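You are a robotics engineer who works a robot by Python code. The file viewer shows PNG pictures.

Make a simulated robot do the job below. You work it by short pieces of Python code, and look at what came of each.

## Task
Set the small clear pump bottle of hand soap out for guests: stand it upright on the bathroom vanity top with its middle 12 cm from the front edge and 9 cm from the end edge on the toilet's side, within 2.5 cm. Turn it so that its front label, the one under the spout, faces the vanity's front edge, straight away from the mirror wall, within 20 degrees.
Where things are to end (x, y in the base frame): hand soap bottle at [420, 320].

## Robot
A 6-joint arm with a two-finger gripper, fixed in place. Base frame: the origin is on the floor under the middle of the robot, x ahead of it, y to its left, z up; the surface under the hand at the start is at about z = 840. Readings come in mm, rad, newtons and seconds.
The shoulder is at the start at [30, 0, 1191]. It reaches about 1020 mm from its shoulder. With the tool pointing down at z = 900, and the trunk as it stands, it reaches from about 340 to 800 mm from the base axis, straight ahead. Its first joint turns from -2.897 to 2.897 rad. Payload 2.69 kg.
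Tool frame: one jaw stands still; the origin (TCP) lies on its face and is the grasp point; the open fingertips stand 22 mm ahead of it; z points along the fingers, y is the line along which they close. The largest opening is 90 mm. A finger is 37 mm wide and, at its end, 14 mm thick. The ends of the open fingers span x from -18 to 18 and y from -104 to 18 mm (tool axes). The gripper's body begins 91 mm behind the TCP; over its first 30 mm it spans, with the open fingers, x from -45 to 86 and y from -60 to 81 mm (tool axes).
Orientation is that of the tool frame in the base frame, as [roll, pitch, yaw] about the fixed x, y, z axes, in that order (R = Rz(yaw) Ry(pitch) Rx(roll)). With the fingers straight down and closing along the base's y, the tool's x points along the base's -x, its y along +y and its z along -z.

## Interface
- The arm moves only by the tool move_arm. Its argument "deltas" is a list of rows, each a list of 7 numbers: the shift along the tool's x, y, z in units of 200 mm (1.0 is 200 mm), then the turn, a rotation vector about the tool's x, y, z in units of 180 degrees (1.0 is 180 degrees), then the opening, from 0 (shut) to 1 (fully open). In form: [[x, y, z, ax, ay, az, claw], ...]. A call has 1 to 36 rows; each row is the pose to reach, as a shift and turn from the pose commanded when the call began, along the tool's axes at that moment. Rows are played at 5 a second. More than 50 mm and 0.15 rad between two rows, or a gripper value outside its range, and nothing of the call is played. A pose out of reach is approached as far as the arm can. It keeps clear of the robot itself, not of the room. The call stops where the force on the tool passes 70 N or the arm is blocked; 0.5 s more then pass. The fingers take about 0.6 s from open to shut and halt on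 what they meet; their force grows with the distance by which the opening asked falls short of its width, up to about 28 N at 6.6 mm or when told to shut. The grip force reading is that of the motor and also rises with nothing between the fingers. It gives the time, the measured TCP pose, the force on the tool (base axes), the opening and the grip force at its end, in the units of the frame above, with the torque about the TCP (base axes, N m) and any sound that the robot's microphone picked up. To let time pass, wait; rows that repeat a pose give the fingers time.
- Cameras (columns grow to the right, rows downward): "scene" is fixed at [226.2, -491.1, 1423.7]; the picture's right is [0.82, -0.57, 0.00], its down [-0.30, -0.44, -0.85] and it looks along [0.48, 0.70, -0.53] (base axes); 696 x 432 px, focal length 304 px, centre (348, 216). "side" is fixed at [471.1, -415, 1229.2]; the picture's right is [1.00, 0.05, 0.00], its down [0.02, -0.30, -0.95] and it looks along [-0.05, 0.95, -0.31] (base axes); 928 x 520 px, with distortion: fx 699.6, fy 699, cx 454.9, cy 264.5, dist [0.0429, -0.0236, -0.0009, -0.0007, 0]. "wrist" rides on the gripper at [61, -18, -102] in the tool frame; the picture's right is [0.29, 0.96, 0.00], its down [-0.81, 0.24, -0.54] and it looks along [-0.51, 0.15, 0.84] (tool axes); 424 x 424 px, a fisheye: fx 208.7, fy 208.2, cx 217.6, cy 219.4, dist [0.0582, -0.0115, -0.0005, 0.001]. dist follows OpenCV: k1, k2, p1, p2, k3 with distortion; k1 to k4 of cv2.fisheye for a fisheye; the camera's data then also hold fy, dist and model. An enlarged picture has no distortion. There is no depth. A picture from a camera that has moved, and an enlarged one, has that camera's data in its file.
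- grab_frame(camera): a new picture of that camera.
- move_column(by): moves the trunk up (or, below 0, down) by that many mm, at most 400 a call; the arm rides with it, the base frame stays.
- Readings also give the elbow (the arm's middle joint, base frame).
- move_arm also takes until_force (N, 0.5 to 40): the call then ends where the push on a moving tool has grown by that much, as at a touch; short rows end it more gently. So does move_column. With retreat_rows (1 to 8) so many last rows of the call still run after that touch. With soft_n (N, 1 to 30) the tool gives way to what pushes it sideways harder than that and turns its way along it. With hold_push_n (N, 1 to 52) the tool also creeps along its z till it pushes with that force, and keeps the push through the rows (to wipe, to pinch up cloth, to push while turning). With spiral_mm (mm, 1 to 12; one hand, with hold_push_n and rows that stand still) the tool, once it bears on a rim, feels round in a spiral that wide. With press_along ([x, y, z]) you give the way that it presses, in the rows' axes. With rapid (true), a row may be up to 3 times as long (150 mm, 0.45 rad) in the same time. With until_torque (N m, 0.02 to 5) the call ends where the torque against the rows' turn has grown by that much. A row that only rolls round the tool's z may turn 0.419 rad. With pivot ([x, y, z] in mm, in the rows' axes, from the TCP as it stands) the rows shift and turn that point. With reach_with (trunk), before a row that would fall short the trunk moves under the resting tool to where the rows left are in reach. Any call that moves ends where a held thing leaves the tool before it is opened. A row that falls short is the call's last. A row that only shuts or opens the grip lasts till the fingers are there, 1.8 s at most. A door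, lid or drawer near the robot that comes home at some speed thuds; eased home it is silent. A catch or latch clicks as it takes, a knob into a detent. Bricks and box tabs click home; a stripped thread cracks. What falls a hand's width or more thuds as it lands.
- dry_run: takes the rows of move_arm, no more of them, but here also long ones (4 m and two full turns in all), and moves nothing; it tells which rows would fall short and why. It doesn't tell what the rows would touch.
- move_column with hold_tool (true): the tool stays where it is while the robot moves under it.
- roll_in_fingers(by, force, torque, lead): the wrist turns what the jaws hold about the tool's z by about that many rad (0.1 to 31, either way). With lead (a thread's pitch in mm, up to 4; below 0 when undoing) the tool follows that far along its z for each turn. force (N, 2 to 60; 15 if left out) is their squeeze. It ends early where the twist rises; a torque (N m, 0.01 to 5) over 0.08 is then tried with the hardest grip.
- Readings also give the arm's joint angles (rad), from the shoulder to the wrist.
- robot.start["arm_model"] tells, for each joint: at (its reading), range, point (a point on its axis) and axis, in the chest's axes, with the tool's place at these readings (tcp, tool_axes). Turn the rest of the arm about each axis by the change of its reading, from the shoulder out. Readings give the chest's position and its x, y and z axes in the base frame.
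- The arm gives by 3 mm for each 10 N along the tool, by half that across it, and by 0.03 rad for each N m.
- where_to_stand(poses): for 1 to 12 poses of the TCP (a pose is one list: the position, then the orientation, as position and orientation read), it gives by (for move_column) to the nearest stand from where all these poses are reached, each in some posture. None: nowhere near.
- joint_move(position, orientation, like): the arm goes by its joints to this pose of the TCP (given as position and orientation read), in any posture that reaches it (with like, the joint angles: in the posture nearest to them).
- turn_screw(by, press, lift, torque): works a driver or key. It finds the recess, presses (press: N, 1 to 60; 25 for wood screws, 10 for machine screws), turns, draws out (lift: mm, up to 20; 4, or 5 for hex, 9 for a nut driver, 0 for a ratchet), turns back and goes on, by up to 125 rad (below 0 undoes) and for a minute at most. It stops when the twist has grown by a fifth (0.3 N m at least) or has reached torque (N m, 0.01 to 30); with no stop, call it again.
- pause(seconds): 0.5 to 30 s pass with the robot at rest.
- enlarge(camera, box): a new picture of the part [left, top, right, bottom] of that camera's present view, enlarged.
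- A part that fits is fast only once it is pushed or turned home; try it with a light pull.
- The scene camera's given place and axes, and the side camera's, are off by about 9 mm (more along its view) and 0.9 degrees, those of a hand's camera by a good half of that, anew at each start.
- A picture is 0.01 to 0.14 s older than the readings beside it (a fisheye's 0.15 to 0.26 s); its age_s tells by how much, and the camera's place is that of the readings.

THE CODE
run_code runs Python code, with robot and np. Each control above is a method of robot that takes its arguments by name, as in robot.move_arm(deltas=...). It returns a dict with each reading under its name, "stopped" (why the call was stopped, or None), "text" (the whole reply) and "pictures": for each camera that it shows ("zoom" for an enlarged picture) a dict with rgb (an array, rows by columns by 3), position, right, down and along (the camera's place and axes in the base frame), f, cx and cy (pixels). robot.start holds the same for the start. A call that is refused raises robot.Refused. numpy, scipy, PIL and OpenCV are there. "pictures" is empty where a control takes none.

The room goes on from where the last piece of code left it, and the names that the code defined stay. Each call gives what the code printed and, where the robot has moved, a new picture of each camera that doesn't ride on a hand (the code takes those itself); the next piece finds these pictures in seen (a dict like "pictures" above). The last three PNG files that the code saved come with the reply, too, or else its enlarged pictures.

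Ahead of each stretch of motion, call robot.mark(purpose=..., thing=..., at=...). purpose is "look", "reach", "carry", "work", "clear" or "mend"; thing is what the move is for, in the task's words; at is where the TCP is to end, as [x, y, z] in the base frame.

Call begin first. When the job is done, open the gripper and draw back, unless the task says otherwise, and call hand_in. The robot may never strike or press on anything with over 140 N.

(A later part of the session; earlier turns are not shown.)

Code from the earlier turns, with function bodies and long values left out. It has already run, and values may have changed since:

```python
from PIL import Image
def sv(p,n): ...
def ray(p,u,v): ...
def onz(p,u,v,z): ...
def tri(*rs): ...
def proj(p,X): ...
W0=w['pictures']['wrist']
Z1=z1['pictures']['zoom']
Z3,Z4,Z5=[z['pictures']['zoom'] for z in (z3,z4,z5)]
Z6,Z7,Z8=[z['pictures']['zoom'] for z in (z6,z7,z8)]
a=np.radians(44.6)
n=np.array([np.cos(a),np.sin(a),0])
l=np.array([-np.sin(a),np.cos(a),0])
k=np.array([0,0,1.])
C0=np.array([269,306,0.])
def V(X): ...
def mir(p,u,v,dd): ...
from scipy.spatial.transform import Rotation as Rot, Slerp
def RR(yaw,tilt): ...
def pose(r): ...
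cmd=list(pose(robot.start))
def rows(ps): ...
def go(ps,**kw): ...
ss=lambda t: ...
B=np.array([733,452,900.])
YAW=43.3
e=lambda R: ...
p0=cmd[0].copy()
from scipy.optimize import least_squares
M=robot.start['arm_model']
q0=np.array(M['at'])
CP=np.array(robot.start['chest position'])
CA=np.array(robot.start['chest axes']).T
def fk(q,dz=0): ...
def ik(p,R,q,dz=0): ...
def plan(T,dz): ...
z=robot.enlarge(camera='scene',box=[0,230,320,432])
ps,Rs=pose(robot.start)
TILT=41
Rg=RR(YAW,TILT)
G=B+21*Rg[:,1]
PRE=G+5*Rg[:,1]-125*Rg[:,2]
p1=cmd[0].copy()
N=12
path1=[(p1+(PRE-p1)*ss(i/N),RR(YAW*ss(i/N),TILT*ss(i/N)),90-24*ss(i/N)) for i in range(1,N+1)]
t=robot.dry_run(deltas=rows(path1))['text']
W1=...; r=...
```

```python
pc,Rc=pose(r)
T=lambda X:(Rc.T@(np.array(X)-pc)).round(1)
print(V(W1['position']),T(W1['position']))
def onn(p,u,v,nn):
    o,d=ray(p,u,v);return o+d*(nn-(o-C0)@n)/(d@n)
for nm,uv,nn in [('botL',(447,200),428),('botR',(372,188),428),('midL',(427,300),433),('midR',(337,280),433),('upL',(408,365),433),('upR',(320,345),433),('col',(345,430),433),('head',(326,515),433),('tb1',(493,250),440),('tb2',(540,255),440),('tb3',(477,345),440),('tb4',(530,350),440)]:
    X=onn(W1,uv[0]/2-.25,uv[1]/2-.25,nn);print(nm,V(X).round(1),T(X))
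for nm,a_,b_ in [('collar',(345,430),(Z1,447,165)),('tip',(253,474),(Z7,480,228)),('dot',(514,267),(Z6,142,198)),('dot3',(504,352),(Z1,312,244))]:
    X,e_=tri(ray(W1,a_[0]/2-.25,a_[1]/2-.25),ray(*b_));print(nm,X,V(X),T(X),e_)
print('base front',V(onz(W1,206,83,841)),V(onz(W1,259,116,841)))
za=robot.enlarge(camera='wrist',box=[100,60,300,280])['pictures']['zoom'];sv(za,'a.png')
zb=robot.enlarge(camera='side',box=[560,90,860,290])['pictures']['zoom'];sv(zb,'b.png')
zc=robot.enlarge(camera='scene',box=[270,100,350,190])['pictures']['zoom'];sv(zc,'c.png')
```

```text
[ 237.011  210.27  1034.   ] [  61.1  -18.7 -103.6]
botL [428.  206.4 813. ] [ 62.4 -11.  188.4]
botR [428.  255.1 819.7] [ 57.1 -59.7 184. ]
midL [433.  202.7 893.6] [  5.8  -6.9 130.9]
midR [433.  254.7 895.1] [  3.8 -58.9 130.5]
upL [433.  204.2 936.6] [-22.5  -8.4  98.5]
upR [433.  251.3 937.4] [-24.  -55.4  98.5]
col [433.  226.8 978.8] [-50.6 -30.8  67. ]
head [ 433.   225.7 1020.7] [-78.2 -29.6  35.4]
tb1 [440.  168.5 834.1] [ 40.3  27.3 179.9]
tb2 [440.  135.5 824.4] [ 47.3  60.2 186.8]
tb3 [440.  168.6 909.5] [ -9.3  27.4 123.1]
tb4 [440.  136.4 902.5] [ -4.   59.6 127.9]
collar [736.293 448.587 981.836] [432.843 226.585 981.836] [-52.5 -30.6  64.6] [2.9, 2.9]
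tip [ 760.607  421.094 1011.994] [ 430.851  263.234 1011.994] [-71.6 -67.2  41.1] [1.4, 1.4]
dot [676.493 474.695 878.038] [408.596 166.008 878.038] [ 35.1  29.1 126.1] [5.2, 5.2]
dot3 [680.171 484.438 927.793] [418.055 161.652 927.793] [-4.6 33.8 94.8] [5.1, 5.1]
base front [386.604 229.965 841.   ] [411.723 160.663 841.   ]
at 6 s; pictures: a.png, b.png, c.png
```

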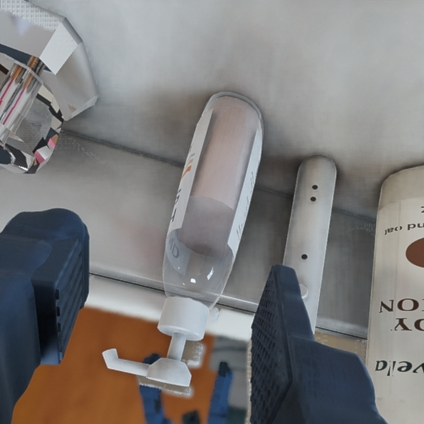

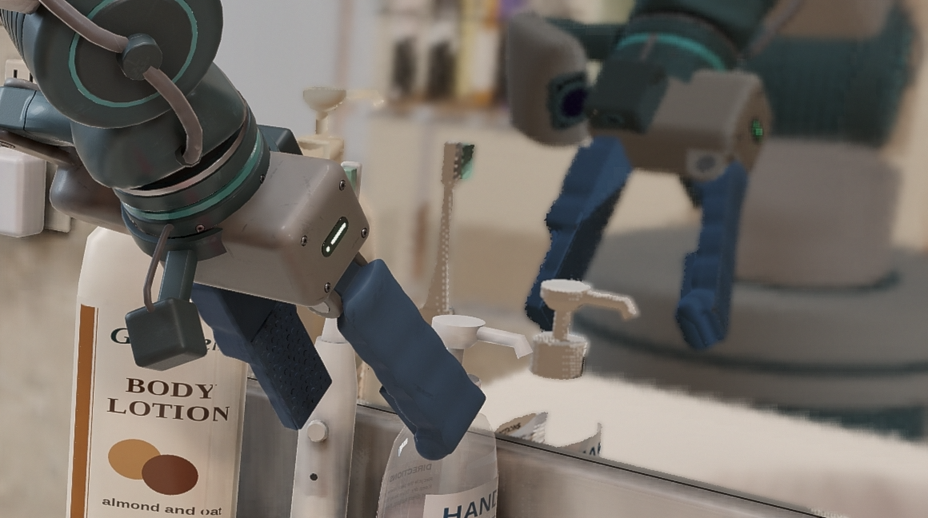

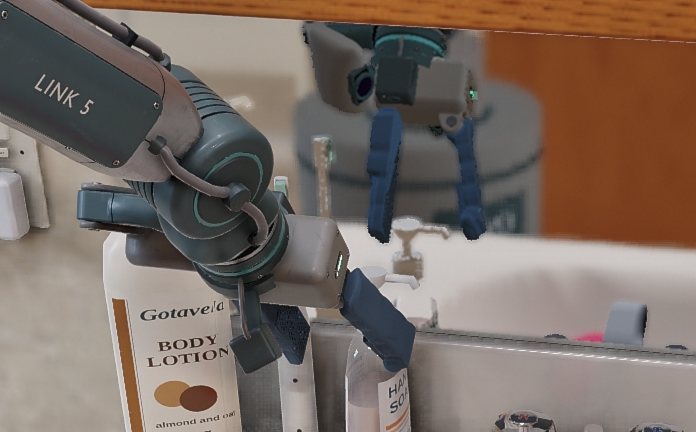

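```python
for uv,x in [((218,225),-18),((217,290),-18),((218,400),-18),((242,255),18),((233,195),18)]:
    o,d=ray(W1,*uv);o=Rc.T@(o-pc);d=Rc.T@d;print(uv,(o+d*(x-o[0])/d[0]).round(1))
from PIL import ImageDraw
def draw(p,pts,name,s=1):
    im=Image.fromarray(p['rgb']);im=im.resize((im.width*s,im.height*s),Image.LANCZOS);dr=ImageDraw.Draw(im)
    for u,v in proj(p,pts): u=(u+.5)*s;v=(v+.5)*s;dr.ellipse([u-2,v-2,u+2,v+2],fill='red')
    im.save(name)
tp=[pc+Rc@np.array(x) for x in [(0,0,0),(18,0,22),(-18,0,22),(18,0,-40),(-18,0,-40),(18,14,22),(0,-65.4,0)]]
draw(zb,tp,'a.png');draw(W1,tp,'b.png',2);draw(zc,tp,'c.png')
h=lambda u,v:(u/2-.5,v/2-.5)
obs={ # name: list of (cam id, picture, u, v, mirrored)
'corner':[(0,Z3,165,239,0),(1,Z4,144,299,0),(2,W0,237,72,0)],
'head':[(0,Z7,326,145,0),(0,Z7,579,62,1),(1,Z8,347,76,0),(1,Z8,396,10,1),(2,za,168,381,0)],
'tip':[(0,Z7,480,228,0),(0,Z7,731,135,1),(1,Z8,409,98,0),(1,Z8,453,29,1),(2,za,109,351,0)],
'stem':[(0,Z7,311,279,0),(1,Z8,349,124,0),(2,za,180,334,0)],
'dot1':[(0,Z6,142,198,0),(1,Z8,248,311,0),(2,za,315,187,0)],
'dot2':[(0,Z6,146,156,0),(1,Z8,247,298,0),(2,za,313,198,0)],
'dot3':[(0,Z1,312,244,0),(1,Z8,242,228,0),(2,za,304,257,0)],
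'H':[(0,Z1,665,367,0),(1,Z8,559,277,0),(2,W1,*h(148,251),0)],
'brown':[(0,Z1,168,241,0),(1,Z8,107,253,0),(2,W1,*h(656,354),0)],
}
names=list(obs)
def adj(p,c):
    A=np.stack([p['right'],p['down'],p['along']],1);A2=A@Rot.from_rotvec(c[3:]).as_matrix()
    q=dict(p);q.update(position=p['position']+A@c[:3],right=A2[:,0],down=A2[:,1],along=A2[:,2]);return q
sig=np.array([[4.5,4.5,7,.009,.009,.009]]*2+[[2.6,2.6,4,.005,.005,.005]])
extra=[]
def res(x):
    c=x[:18].reshape(3,6)*sig;dd,aa=x[18:20];nn=np.array([np.cos(aa/100),np.sin(aa/100),0]);X=x[20:].reshape(-1,3);o=list(x[:18])
    for nm,Xi in zip(names,X):
        for ci,p,u,v,m in obs[nm]:
            Y=Xi+2*(dd-(Xi-C0)@nn)*nn if m else Xi
            o+=list((proj(adj(p,c[ci]),Y)[0]-[u,v])/(0.7 if p.get('model')=='fisheye' else 1.5))
    for ci,p,u,v,Y,s in extra: o+=list((proj(adj(p,c[ci]),Y)[0]-[u,v])/s)
    o+=[(X[0,2]-839)/3,(aa/100-a)/.01,*((X[1]-X[3])[:2]/.5),*((X[4]-X[6])[:2]/.7)]
    return np.array(o)
x0=np.r_[np.zeros(18),490,a*100,np.concatenate([tri(*[ray(p,u,v) for ci,p,u,v,m in obs[nm] if not m])[0] for nm in names])]
sol=least_squares(res,x0);print(sol.cost,sol.x[:18].reshape(3,6)*sig,sol.x[18:20])
for nm,X in zip(names,sol.x[20:].reshape(-1,3)): print(nm,X.round(1),V(X).round(1),T(X))
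```

```text
(218, 225) [-18.    5.5  18.6]
(217, 290) [-18.    4.8 -38.8]
(218, 400) [-18.    5.2 -89.9]
(242, 255) [ 18.    2.9 -51.6]
(233, 195) [18.   2.7 -5.7]
8.823577022511422 [[-3.768 -0.927 -0.617 -0.007 -0.004  0.002]
 [-0.702 -2.595 -2.303 -0.004  0.004 -0.006]
 [-0.806 -1.964  4.61  -0.001 -0.001  0.004]] [472.679  79.223]
corner [266.9 296.  840.9] [ -8.6   5.7 840.9] [ 377.   179.5 -122.1]
head [ 728.3  441.2 1019.3] [ 422.   226.2 1019.3] [-69.  -30.3  29.2]
tip [ 752.3  416.4 1009.1] [ 421.6  260.7 1009.1] [-62.7 -64.9  37.1]
stem [728.3 441.3 991.1] [422.  226.2 991.1] [-50.5 -30.4  50.5]
dot1 [675.5 479.8 871.7] [411.5 161.7 871.7] [ 37.2  33.5 132.7]
dot2 [675.1 478.5 882.1] [410.3 162.3 882.1] [ 31.2  32.8 124.1]
dot3 [675.7 479.7 926.5] [411.6 161.9 926.5] [ 1.1 33.5 91.5]
H [800.2 340.  919.2] [402.1 348.8 919.2] [   9.5 -153.6   93.3]
brown [608.  516.1 914.2] [388.9  88.4 914.2] [ 27.7 106.3  84.9]
at 6 s; pictures: a.png, b.png, c.png
```

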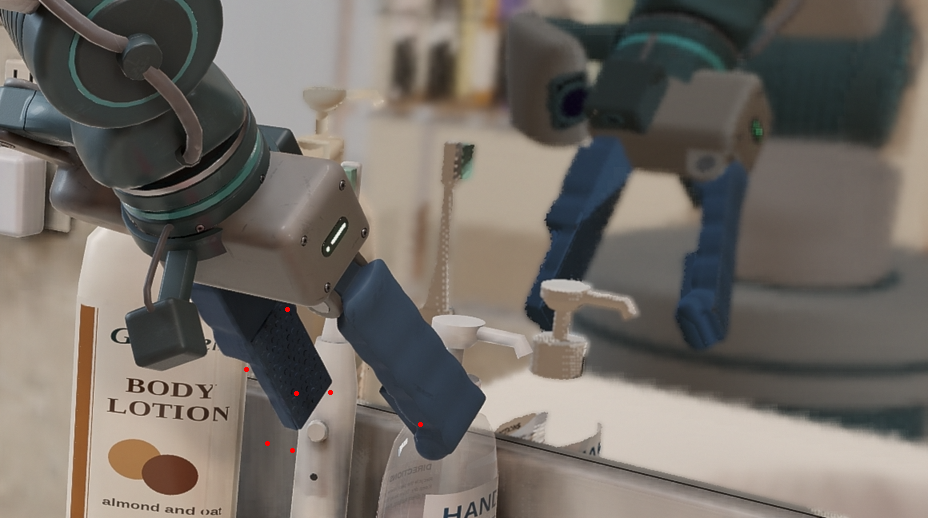

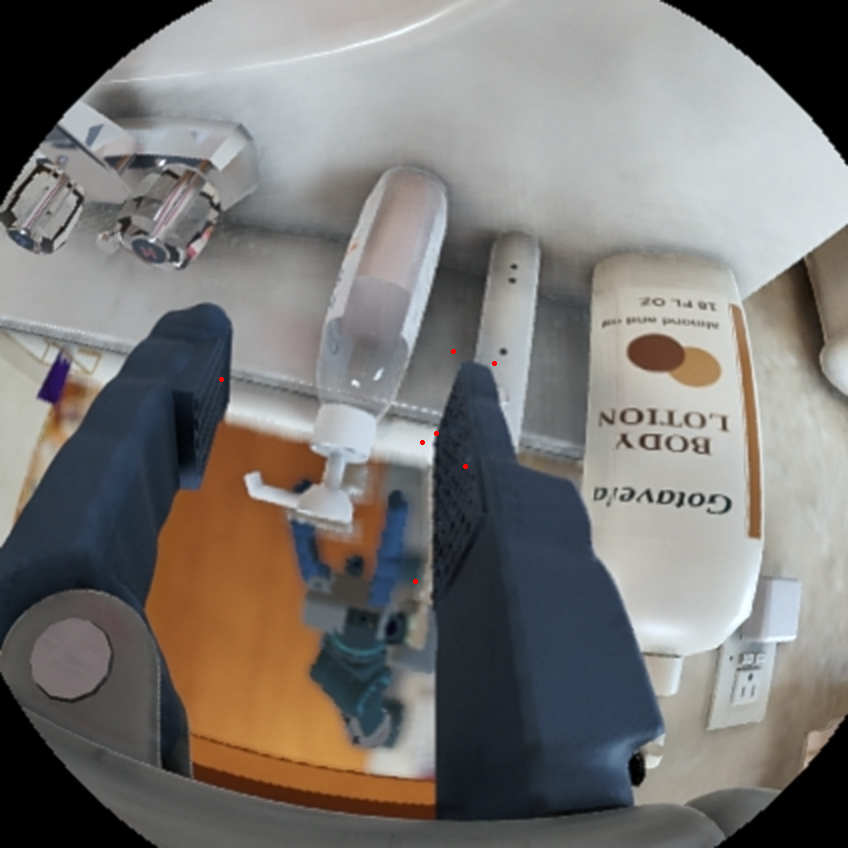

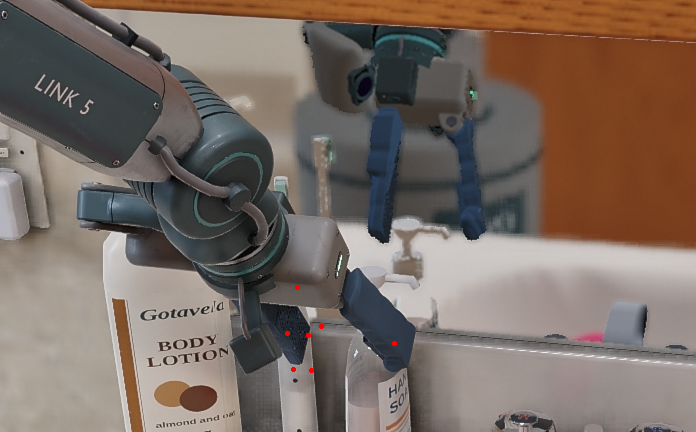

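```python
obs['fA']=[(0,zb,298,428,0),(2,W1,*h(463,364),0),(1,zc,302,363,0)]
obs['fB']=[(0,zb,332,384,0),(2,W1,*h(436,435),0)]
names=list(obs)
def res2(x):
    X=x[20:].reshape(-1,3);A=Rc.T@(X[-2]-pc);Bb=Rc.T@(X[-1]-pc)
    return np.r_[res(x),A[1]/1,Bb[1]/1,(A[0]+Bb[0])/1,(A[2]-Bb[2])/1,(A[2]-18)/5]
x0=np.r_[sol.x,pc+Rc@[15,0,18],pc+Rc@[-15,0,18]]
sol2=least_squares(res2,x0);cc=sol2.x[:18].reshape(3,6)*sig;print(sol2.cost,cc,sol2.x[18:20])
for nm,X in zip(names,sol2.x[20:].reshape(-1,3)): print(nm,X.round(1),V(X).round(1),T(X))
Wa=adj(W1,cc[2]);nb=V(sol2.x[23:26])[0]
for nm,uv,nn in [('botL',(447,200),nb-8),('botR',(372,188),nb-15),('midL',(427,300),nb),('midR',(337,280),nb-8),('upL',(408,365),nb),('upR',(320,345),nb-8),('tb1',(493,250),nb+3),('tb2',(540,255),nb+1),('tb3',(477,345),nb+3),('tb4',(530,350),nb+1)]:
    X=onn(Wa,*h(*uv),nn);print(nm,V(X).round(1),T(X))
for uv in [(246,186),(258,232),(287,240),(298,278),(332,365),(115,160),(100,243),(80,160)]:
    o,d=ray(Wa,*uv);o=Rc.T@(o-pc);d=Rc.T@d;print(uv,(o+d*(16-o[0])/d[0]).round(1))
print(V(onz(Wa,206,83,841)),V(onz(adj(Z6,cc[0]),340,445,841)),V(onz(adj(Z6,cc[0]),565,362,840)))
```

```text
13.762979253384168 [[-2.702 -1.119 -1.934 -0.007 -0.001 -0.001]
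 [ 1.129 -2.185 -2.238 -0.001  0.006 -0.008]
 [-3.228 -0.003  7.43   0.    -0.002  0.005]] [476.8    79.422]
corner [270.6 294.3 841.7] [ -7.1   9.4 841.7] [ 375.3  175.8 -121.7]
head [ 732.5  442.7 1020.4] [ 426.   228.1 1020.4] [-72.7 -32.1  31.1]
tip [ 756.5  417.8 1010.2] [ 425.6  262.7 1010.2] [-66.4 -66.8  38.9]
stem [732.5 442.8 992.1] [426.1 228.1 992.1] [-54.2 -32.2  52.4]
dot1 [680.2 482.4 871.8] [416.6 163.1 871.8] [ 33.3  32.2 136.1]
dot2 [679.8 481.  882.2] [415.4 163.8 882.2] [ 27.3  31.5 127.4]
dot3 [680.4 482.3 926.8] [416.7 163.3 926.8] [-3.  32.2 94.6]
H [804.8 341.2 920.1] [406.2 351.1 920.1] [   5.7 -155.9   95.3]
brown [612.3 518.9 914.4] [393.9  89.4 914.4] [ 23.8 105.4  88.1]
fA [656.2 416.1 973.5] [353.  193.5 973.5] [13.8  0.6 18. ]
fB [672.1 429.8 990.8] [373.9 194.8 990.8] [-13.4  -0.2  18.7]
botL [418.  209.1 831.4] [ 57.8 -13.9 168. ]
botR [411.  251.8 845. ] [ 53.4 -56.7 153.7]
midL [426.  205.8 902.2] [  5.4 -10.2 119.9]
midR [418.  252.2 908.9] [  6.1 -56.7 110.2]
upL [426.  207.4 942. ] [-20.8 -11.7  89.9]
upR [418.  249.3 946.5] [-18.6 -53.8  81.8]
tb1 [429.  174.8 850.7] [ 37.5  20.7 160.2]
tb2 [427.  145.6 844.2] [ 43.9  49.8 163.4]
tb3 [429.  175.1 919.3] [ -7.5  20.6 108.6]
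tb4 [427.  146.6 914.4] [ -2.2  49.1 110.6]
(246, 186) [16.   8.2 11.4]
(258, 232) [ 16.    7.5 -33.3]
(287, 240) [ 16.   20.2 -34. ]
(298, 278) [ 16.   18.2 -54.6]
(332, 365) [ 16.   19.8 -83.8]
(115, 160) [ 16.  -63.5   1.3]
(100, 243) [ 16.  -41.7 -57.8]
(80, 160) [ 16.  -78.8  -8.1]
[392.75  231.715 841.   ] [395.928 228.892 841.   ] [473.043 237.388 840.   ]
at 6 s; pictures: none, as the robot has not moved
```

```python
for uv,x in [((97,199),16),((100,243),-16),((115,190),-16)]:
    o,d=ray(Wa,*uv);o=Rc.T@(o-pc);d=Rc.T@d;print(uv,(o+d*(x-o[0])/d[0]).round(1))
def Bv(nn,rr,z): return C0+nn*n-rr*l+z*k
B=Bv(426.5,228.7,900);G=B+22.5*Rg[:,1]-2*n-1.5*k;print(B,G,T(G))
robot.mark(purpose='reach',thing='hand soap bottle',at=[float(x) for x in G])
s=cmd[0].copy();dl=Rg.T@(G-s);N=9
path=[(s+Rg@np.array([dl[0]*ss(i/4),(dl[1]+4)*ss(i/4)-3*ss((i-7)/2),dl[2]*ss(i/N)]),Rg,66) for i in range(1,N+1)]
path+=[(G,Rg,g) for g in (56,48,42,36,36)]
r=go(path)
W2=robot.grab_frame(camera='wrist')['pictures']['wrist'];Image.fromarray(W2['rgb']).resize((848,848),Image.LANCZOS).save('a.png')
zd=robot.enlarge(camera='side',box=[580,140,820,370])['pictures']['zoom'];sv(zd,'b.png')
```

```text
(97, 199) [ 16.  -52.9 -37.5]
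(100, 243) [-16.  -58.4 -26.4]
(115, 190) [-16.  -72.9  26.3]
[733.262 442.628 900.   ] [716.407 457.599 898.5  ] [  8.5 -10.6 122. ]
time_s: 10.4
position: [716.3, 456.8, 900.4]
orientation: [-3.14, 0.713, -2.386]
force: [0.8, -0.4, -0.4]
mean force: [-0.09, 0.16, -0.07]
torque: [0.0, 0.03, -0.04]
opening: 43.6
finger_force: 26.5
joint angles: [-0.548, 0.873, 0.0, 1.3, 0.483, 0.295, -0.623]
elbow: [319.5, 175.2, 1263.4]
joints allow a turn about the tool's z of: [3.665, -2.443]
trunk travel left (down, up): [-100.0, 440.0]
chest position: [3.8, 1.4, 1030.4]
chest axes: [[1.0, 0.0, -0.0036], [0.0, 1.0, -0.002], [0.0036, 0.002, 1.0]]
at 10 s; pictures: scene, side, a.png, b.png
```

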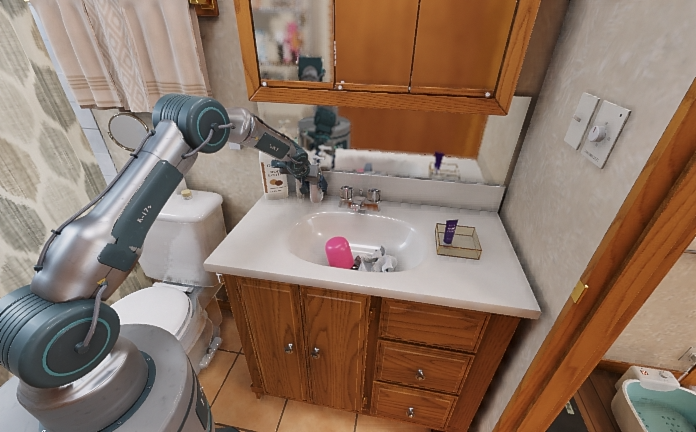

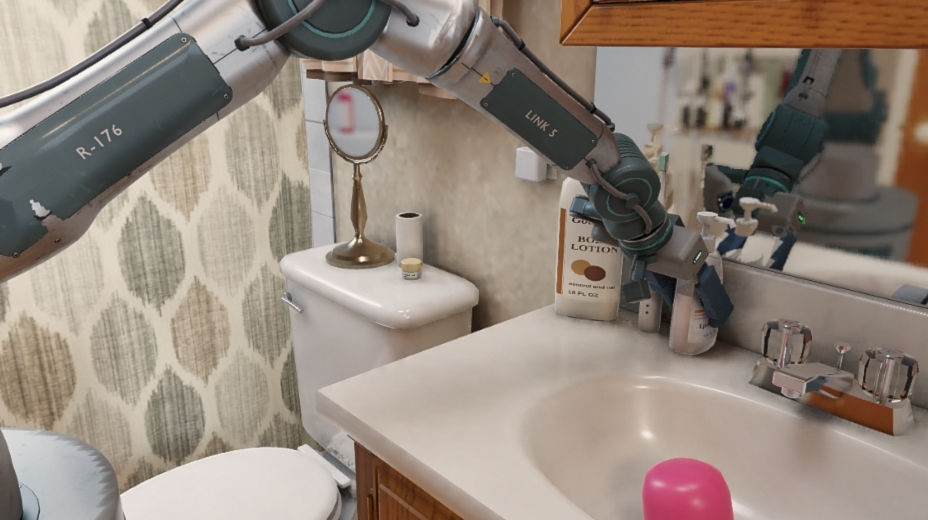

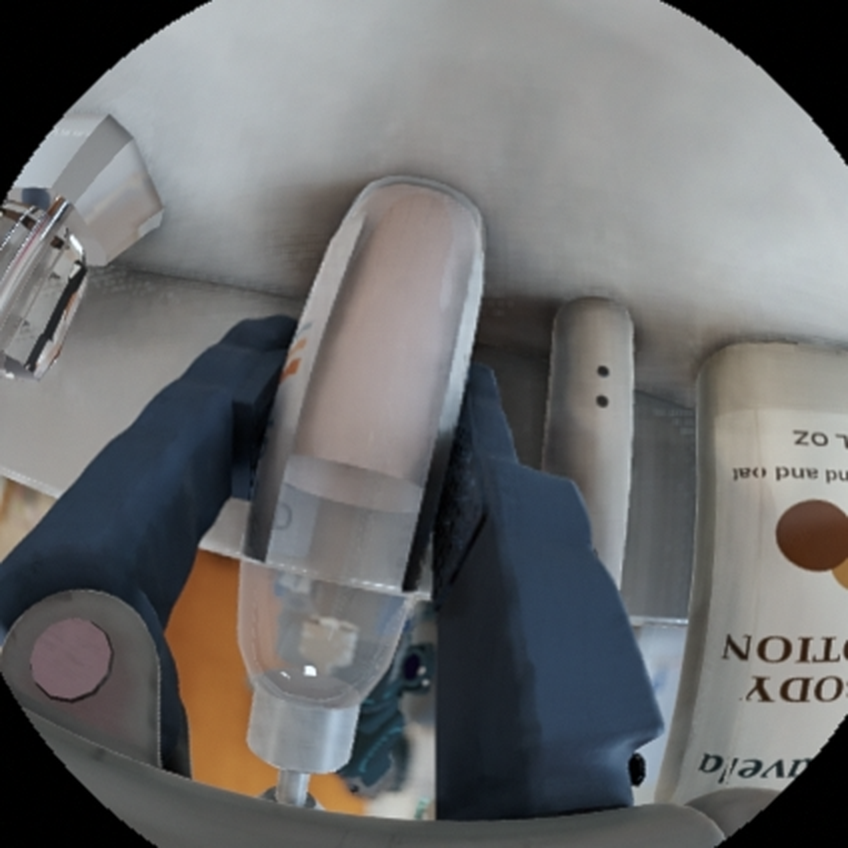

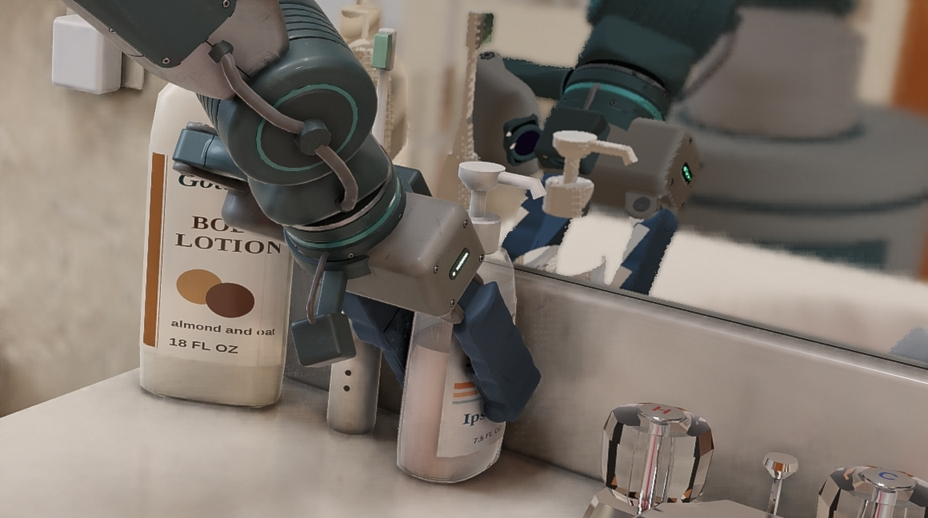

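```python
pg,Rgm=pose(r);off=Rg.T@(G-B)
Bt=np.array([420,319.5,900.]);YP=-45.2;Rp=RR(YP,TILT);P=Bt+Rp@off
robot.mark(purpose='carry',thing='hand soap bottle',at=[float(x) for x in P])
Cc=Bv(270,228,900);N=22;path=[]
for i in range(1,N+1):
    u=ss((i-1)/(N-3));c=(1-u)**2*B+2*u*(1-u)*Cc+u*u*Bt
    c=c+k*(42*ss(i/5)-34*ss((i-(N-6))/6))
    R=RR(YAW+(YP-YAW)*ss((i-4.5)/(N-6.5)),TILT);path.append((c+R@off,R,36))
q=np.array(r['joint angles'])
for p_,R,g in path:
    q=ik(p_,R,q,-160);print(V(p_).round(),q[[0,1,3,4,5,6]].round(2))
t=robot.dry_run(deltas=rows(path+[(P,Rp,36),(P-140*Rp[:,2],Rp,66)]))['text'];print(t)
if t.startswith('every row'):
    r=go(path)
    W3=robot.grab_frame(camera='wrist')['pictures']['wrist'];Image.fromarray(W3['rgb']).resize((848,848),Image.LANCZOS).save('a.png')
    ze=robot.enlarge(camera='side',box=[320,190,560,420])['pictures']['zoom'];sv(ze,'b.png')
```

```text
[425. 206. 903.] [-0.55  0.88  1.28  0.46  0.31 -0.6 ]
[423. 206. 913.] [-0.55  0.86  1.28  0.45  0.32 -0.59]
[415. 206. 926.] [-0.55  0.83  1.31  0.45  0.32 -0.59]
[404. 206. 936.] [-0.54  0.79  1.36  0.46  0.32 -0.6 ]
[389. 204. 940.] [-0.54  0.75  1.42  0.49  0.3  -0.63]
[372. 202. 940.] [-0.55  0.71  1.5   0.47  0.25 -0.59]
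[354. 199. 940.] [-0.56  0.67  1.58  0.31  0.19 -0.37]
[334. 194. 940.] [-0.59  0.63  1.66 -0.15  0.14  0.18]
[313. 187. 940.] [-0.62  0.59  1.74 -0.82  0.16  0.96]
[291. 179. 940.] [-0.67  0.55  1.8  -1.14  0.26  1.41]
[270. 170. 940.] [-0.72  0.53  1.84 -1.22  0.37  1.63]
[249. 160. 940.] [-0.77  0.51  1.87 -1.2   0.5   1.77]
[228. 149. 940.] [-0.82  0.51  1.88 -1.15  0.62  1.88]
[208. 138. 940.] [-0.87  0.51  1.88 -1.08  0.74  1.97]
[190. 127. 940.] [-0.91  0.52  1.87 -1.01  0.85  2.05]
[173. 117. 940.] [-0.94  0.52  1.85 -0.94  0.94  2.12]
[159. 108. 938.] [-0.96  0.54  1.84 -0.88  1.01  2.18]
[149. 101. 932.] [-0.98  0.55  1.83 -0.84  1.06  2.24]
[142.  96. 924.] [-0.98  0.57  1.83 -0.82  1.08  2.28]
[139.  94. 915.] [-0.99  0.58  1.83 -0.82  1.08  2.31]
[139.  94. 909.] [-0.99  0.59  1.83 -0.82  1.07  2.32]
[139.  94. 906.] [-0.99  0.6   1.83 -0.82  1.07  2.32]
every row is in reach
time_s: 15.3
position: [435.1, 337.1, 908.6]
orientation: [3.137, 0.717, 2.352]
force: [0.4, -0.2, -2.2]
torque: [0.05, -0.06, -0.01]
opening: 43.6
finger_force: 26.7
joint angles: [-0.99, 0.585, 0.0, 1.845, -0.827, 1.061, 2.328]
elbow: [172.2, 215.0, 1346.8]
joints allow a turn about the tool's z of: [0.698, -5.236]
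trunk travel left (down, up): [-100.0, 440.0]
chest position: [2.2, 1.5, 1030.8]
chest axes: [[1.0, 0.0, -0.0022], [0.0, 1.0, -0.0024], [0.0022, 0.0024, 1.0]]
at 15 s; pictures: scene, side, a.png, b.png
```

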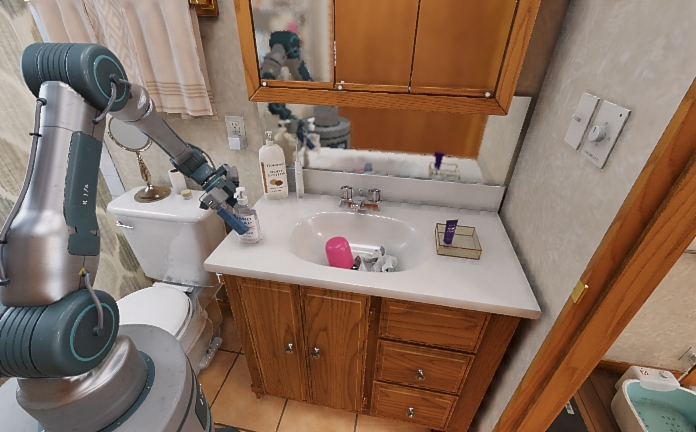

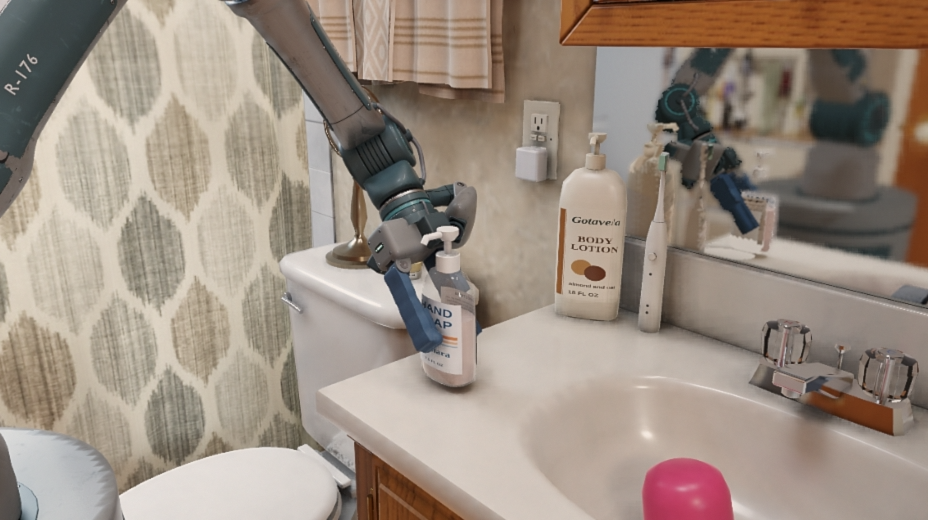

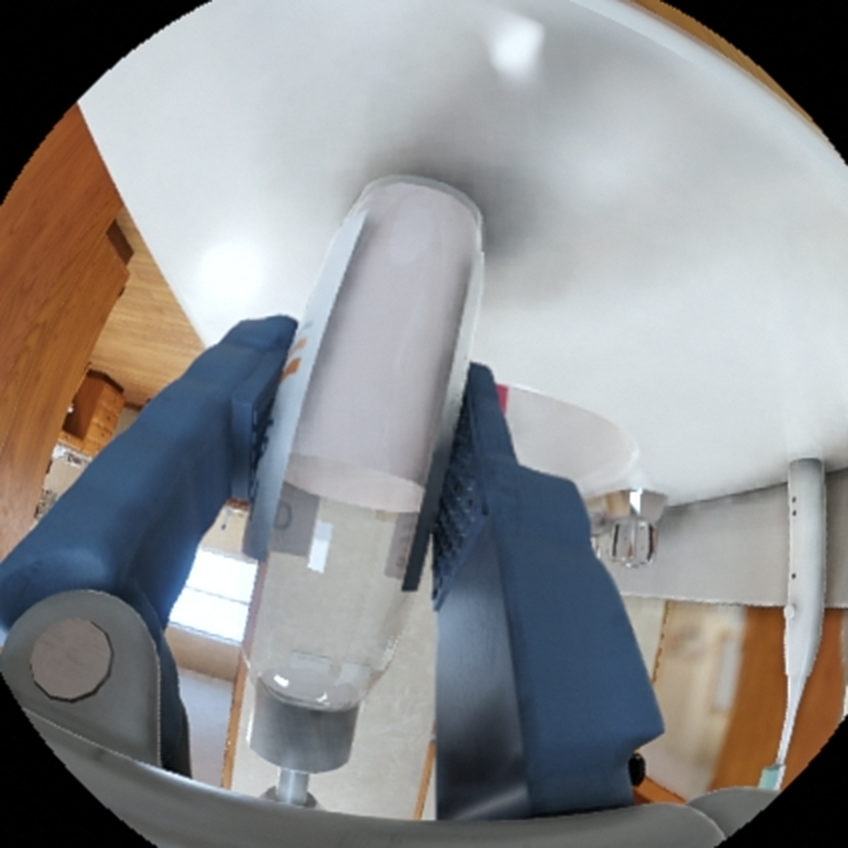

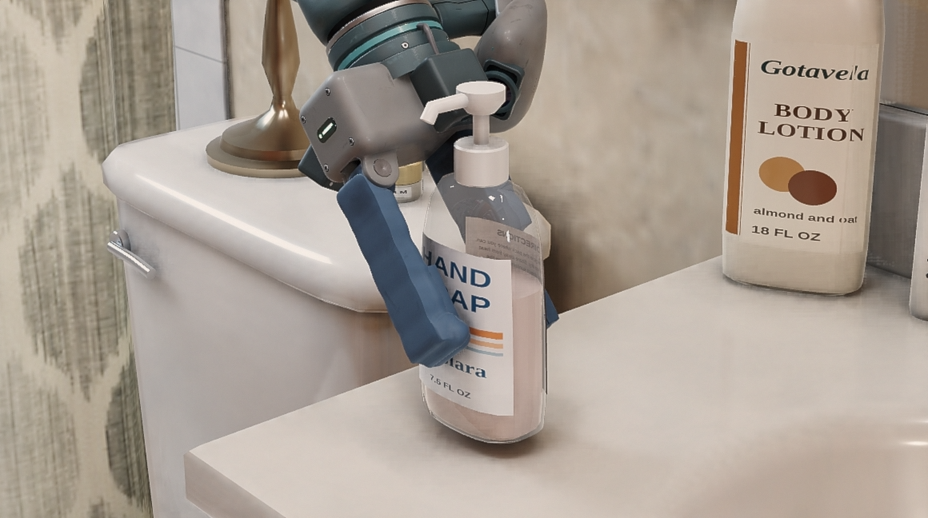

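```python
robot.mark(purpose='carry',thing='hand soap bottle',at=[float(x) for x in P])
s=cmd[0].copy()
r=go([(s-k*d,Rp,36) for d in (3,5.5,7.5,9,10,11)],until_force=3)
```

```text
time_s: 16.9
position: [435.8, 339.1, 900.8]
orientation: [3.138, 0.717, 2.353]
force: [-0.5, 0.1, -2.3]
torque: [0.08, -0.02, 0.02]
opening: 43.6
finger_force: 26.1
joint angles: [-0.99, 0.6, 0.0, 1.843, -0.833, 1.052, 2.34]
elbow: [175.3, 219.4, 1345.0]
joints allow a turn about the tool's z of: [0.524, -5.236]
trunk travel left (down, up): [-100.0, 440.0]
chest position: [2.2, 1.5, 1030.8]
chest axes: [[1.0, 0.0, -0.0022], [0.0, 1.0, -0.0024], [0.0022, 0.0024, 1.0]]
stopped in row 6: the force on the tool changed by as much as was asked; the commanded pose now lies on the row's line, as far along as the tool got
at 17 s; pictures: scene, side
```

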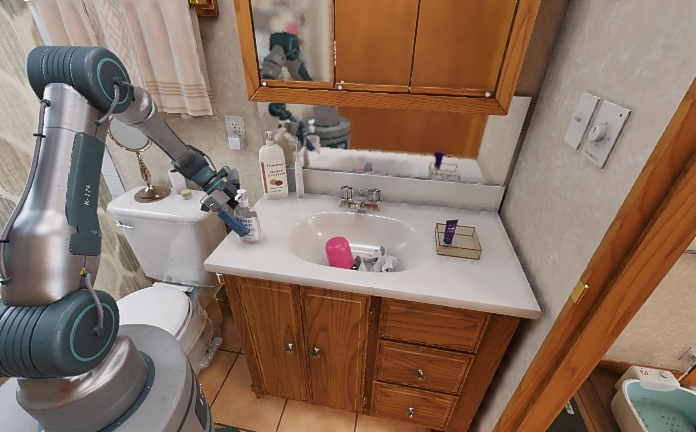

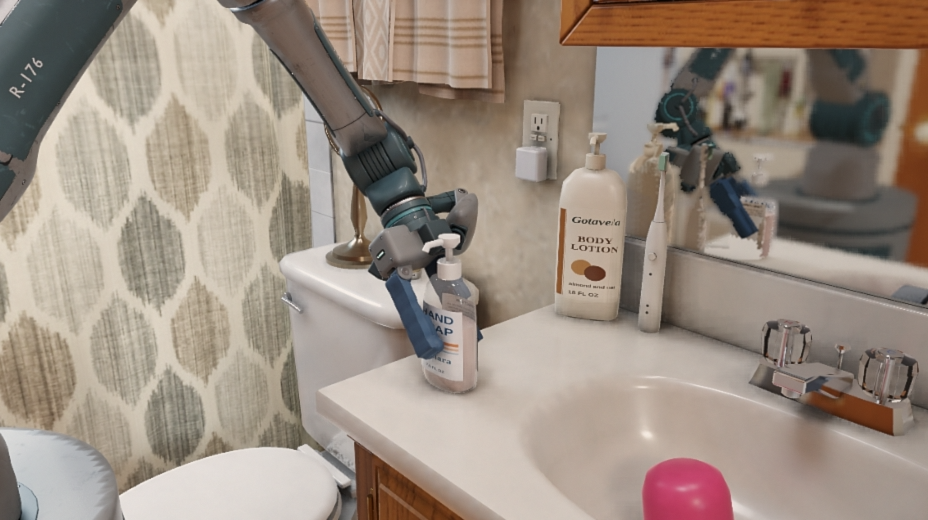

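```python
s,Rn=cmd[0].copy(),cmd[1].copy();s=s-0.7*k
E=s+7*Rn[:,1]-140*Rn[:,2]
robot.mark(purpose='clear',thing='hand soap bottle',at=[float(x) for x in E])
path=[(s,Rn,40),(s,Rn,47),(s,Rn,56),(s+2*Rn[:,1],Rn,66),(s+5*Rn[:,1],Rn,74)]
N=8
path+=[(s+7*Rn[:,1]-140*ss(i/N)*Rn[:,2],Rn,min(90,74+8*i)) for i in range(1,N+1)]
r=go(path)
W4=robot.grab_frame(camera='wrist')['pictures']['wrist'];Image.fromarray(W4['rgb']).resize((848,848),Image.LANCZOS).save('a.png')
zf=robot.enlarge(camera='side',box=[320,210,560,420])['pictures']['zoom'];sv(zf,'b.png')
zg=robot.enlarge(camera='scene',box=[195,175,305,280])['pictures']['zoom'];sv(zg,'c.png')
```

```text
time_s: 20.4
position: [375.4, 409.3, 1004.0]
orientation: [-3.138, 0.715, 2.358]
force: [0.7, 0.4, 0.4]
torque: [0.01, 0.02, -0.01]
opening: 89.8
finger_force: 0.0
joint angles: [-1.147, 0.518, 0.0, 1.649, -0.681, 1.335, 2.224]
elbow: [127.4, 211.1, 1364.3]
joints allow a turn about the tool's z of: [0.698, -5.236]
trunk travel left (down, up): [-100.0, 440.0]
chest position: [2.2, 2.2, 1030.6]
chest axes: [[1.0, 0.0, -0.0017], [0.0, 1.0, -0.0026], [0.0017, 0.0026, 1.0]]
at 20 s; pictures: scene, side, a.png, b.png, c.png
```

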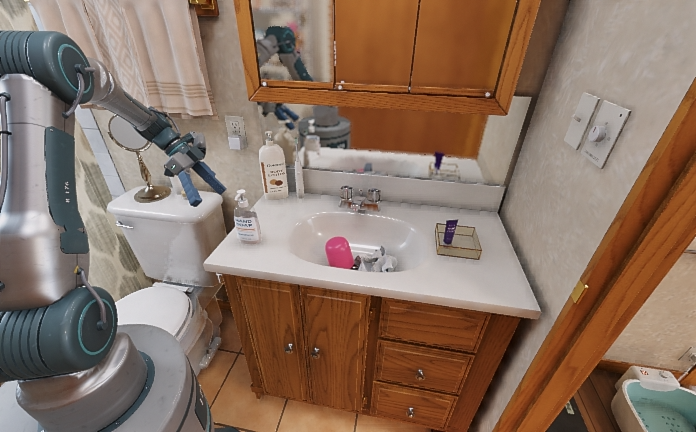

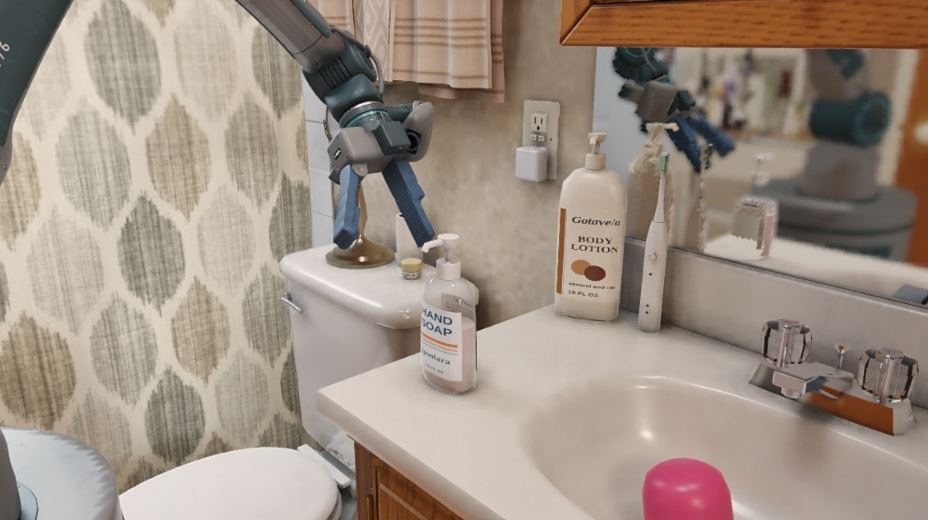

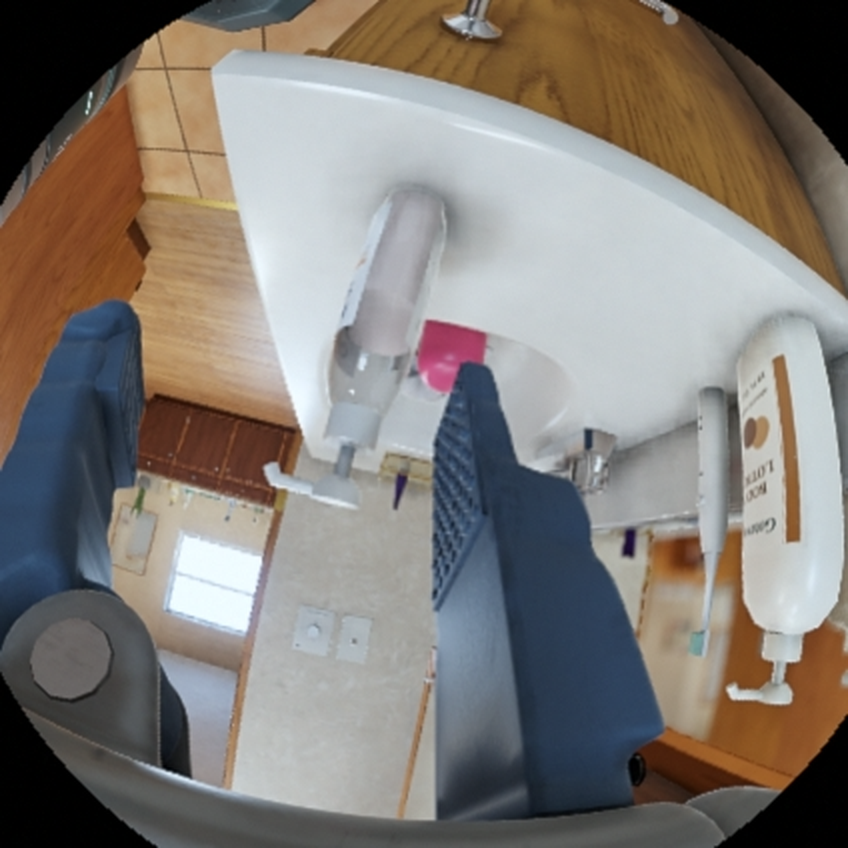

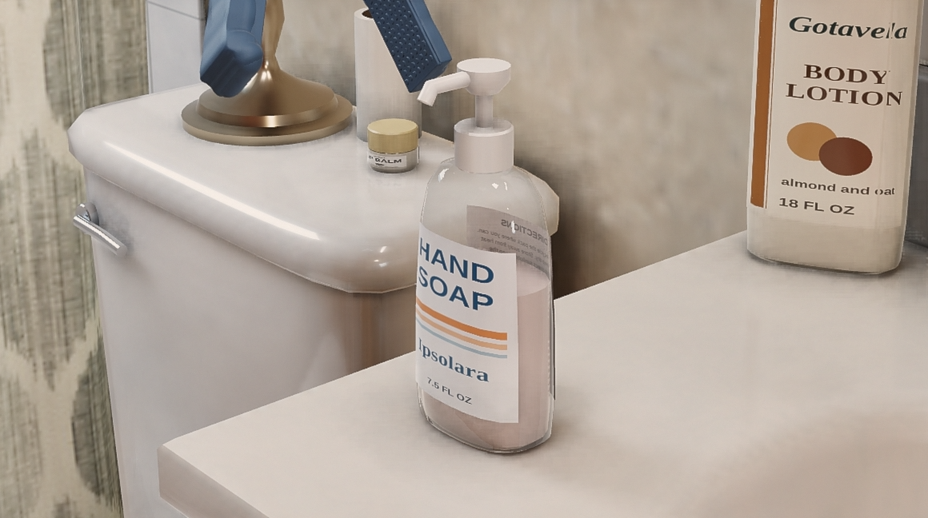

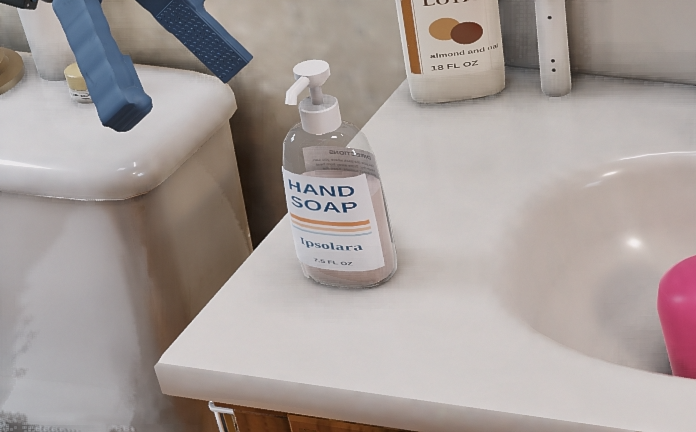

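```python
f_,g_,w_=adj(zf,cc[0]),adj(zg,cc[1]),adj(W4,cc[2])
H,e1=tri(ray(f_,484,65),ray(g_,311,68),ray(w_,*h(334,502)))
Tp,e2=tri(ray(f_,425,102),ray(g_,291,103),ray(w_,*h(271,464)))
Co,e3=tri(ray(f_,160,444),ray(g_,156,363),ray(w_,*h(213,72)))
print(H,e1,Tp,e2,Co,e3)
print('from front, end edge',(H-Co)@n,-(H-Co)@l,'heading',np.degrees(np.arctan2(*(Tp-H)[[1,0]])))
```

```text
[ 420.269  320.082 1019.657] [1.5, 0.5, 1.1] [ 396.357  295.914 1009.614] [1.4, 0.8, 1.6] [270.248 295.214 841.208] [0.8, 1.0, 0.3]
from front, end edge 124.28022809865537 87.63085048668712 heading -134.69458904498376
at 20 s; pictures: none, as the robot has not moved
```

Request:
hand_in()

```text
Handed in.
```

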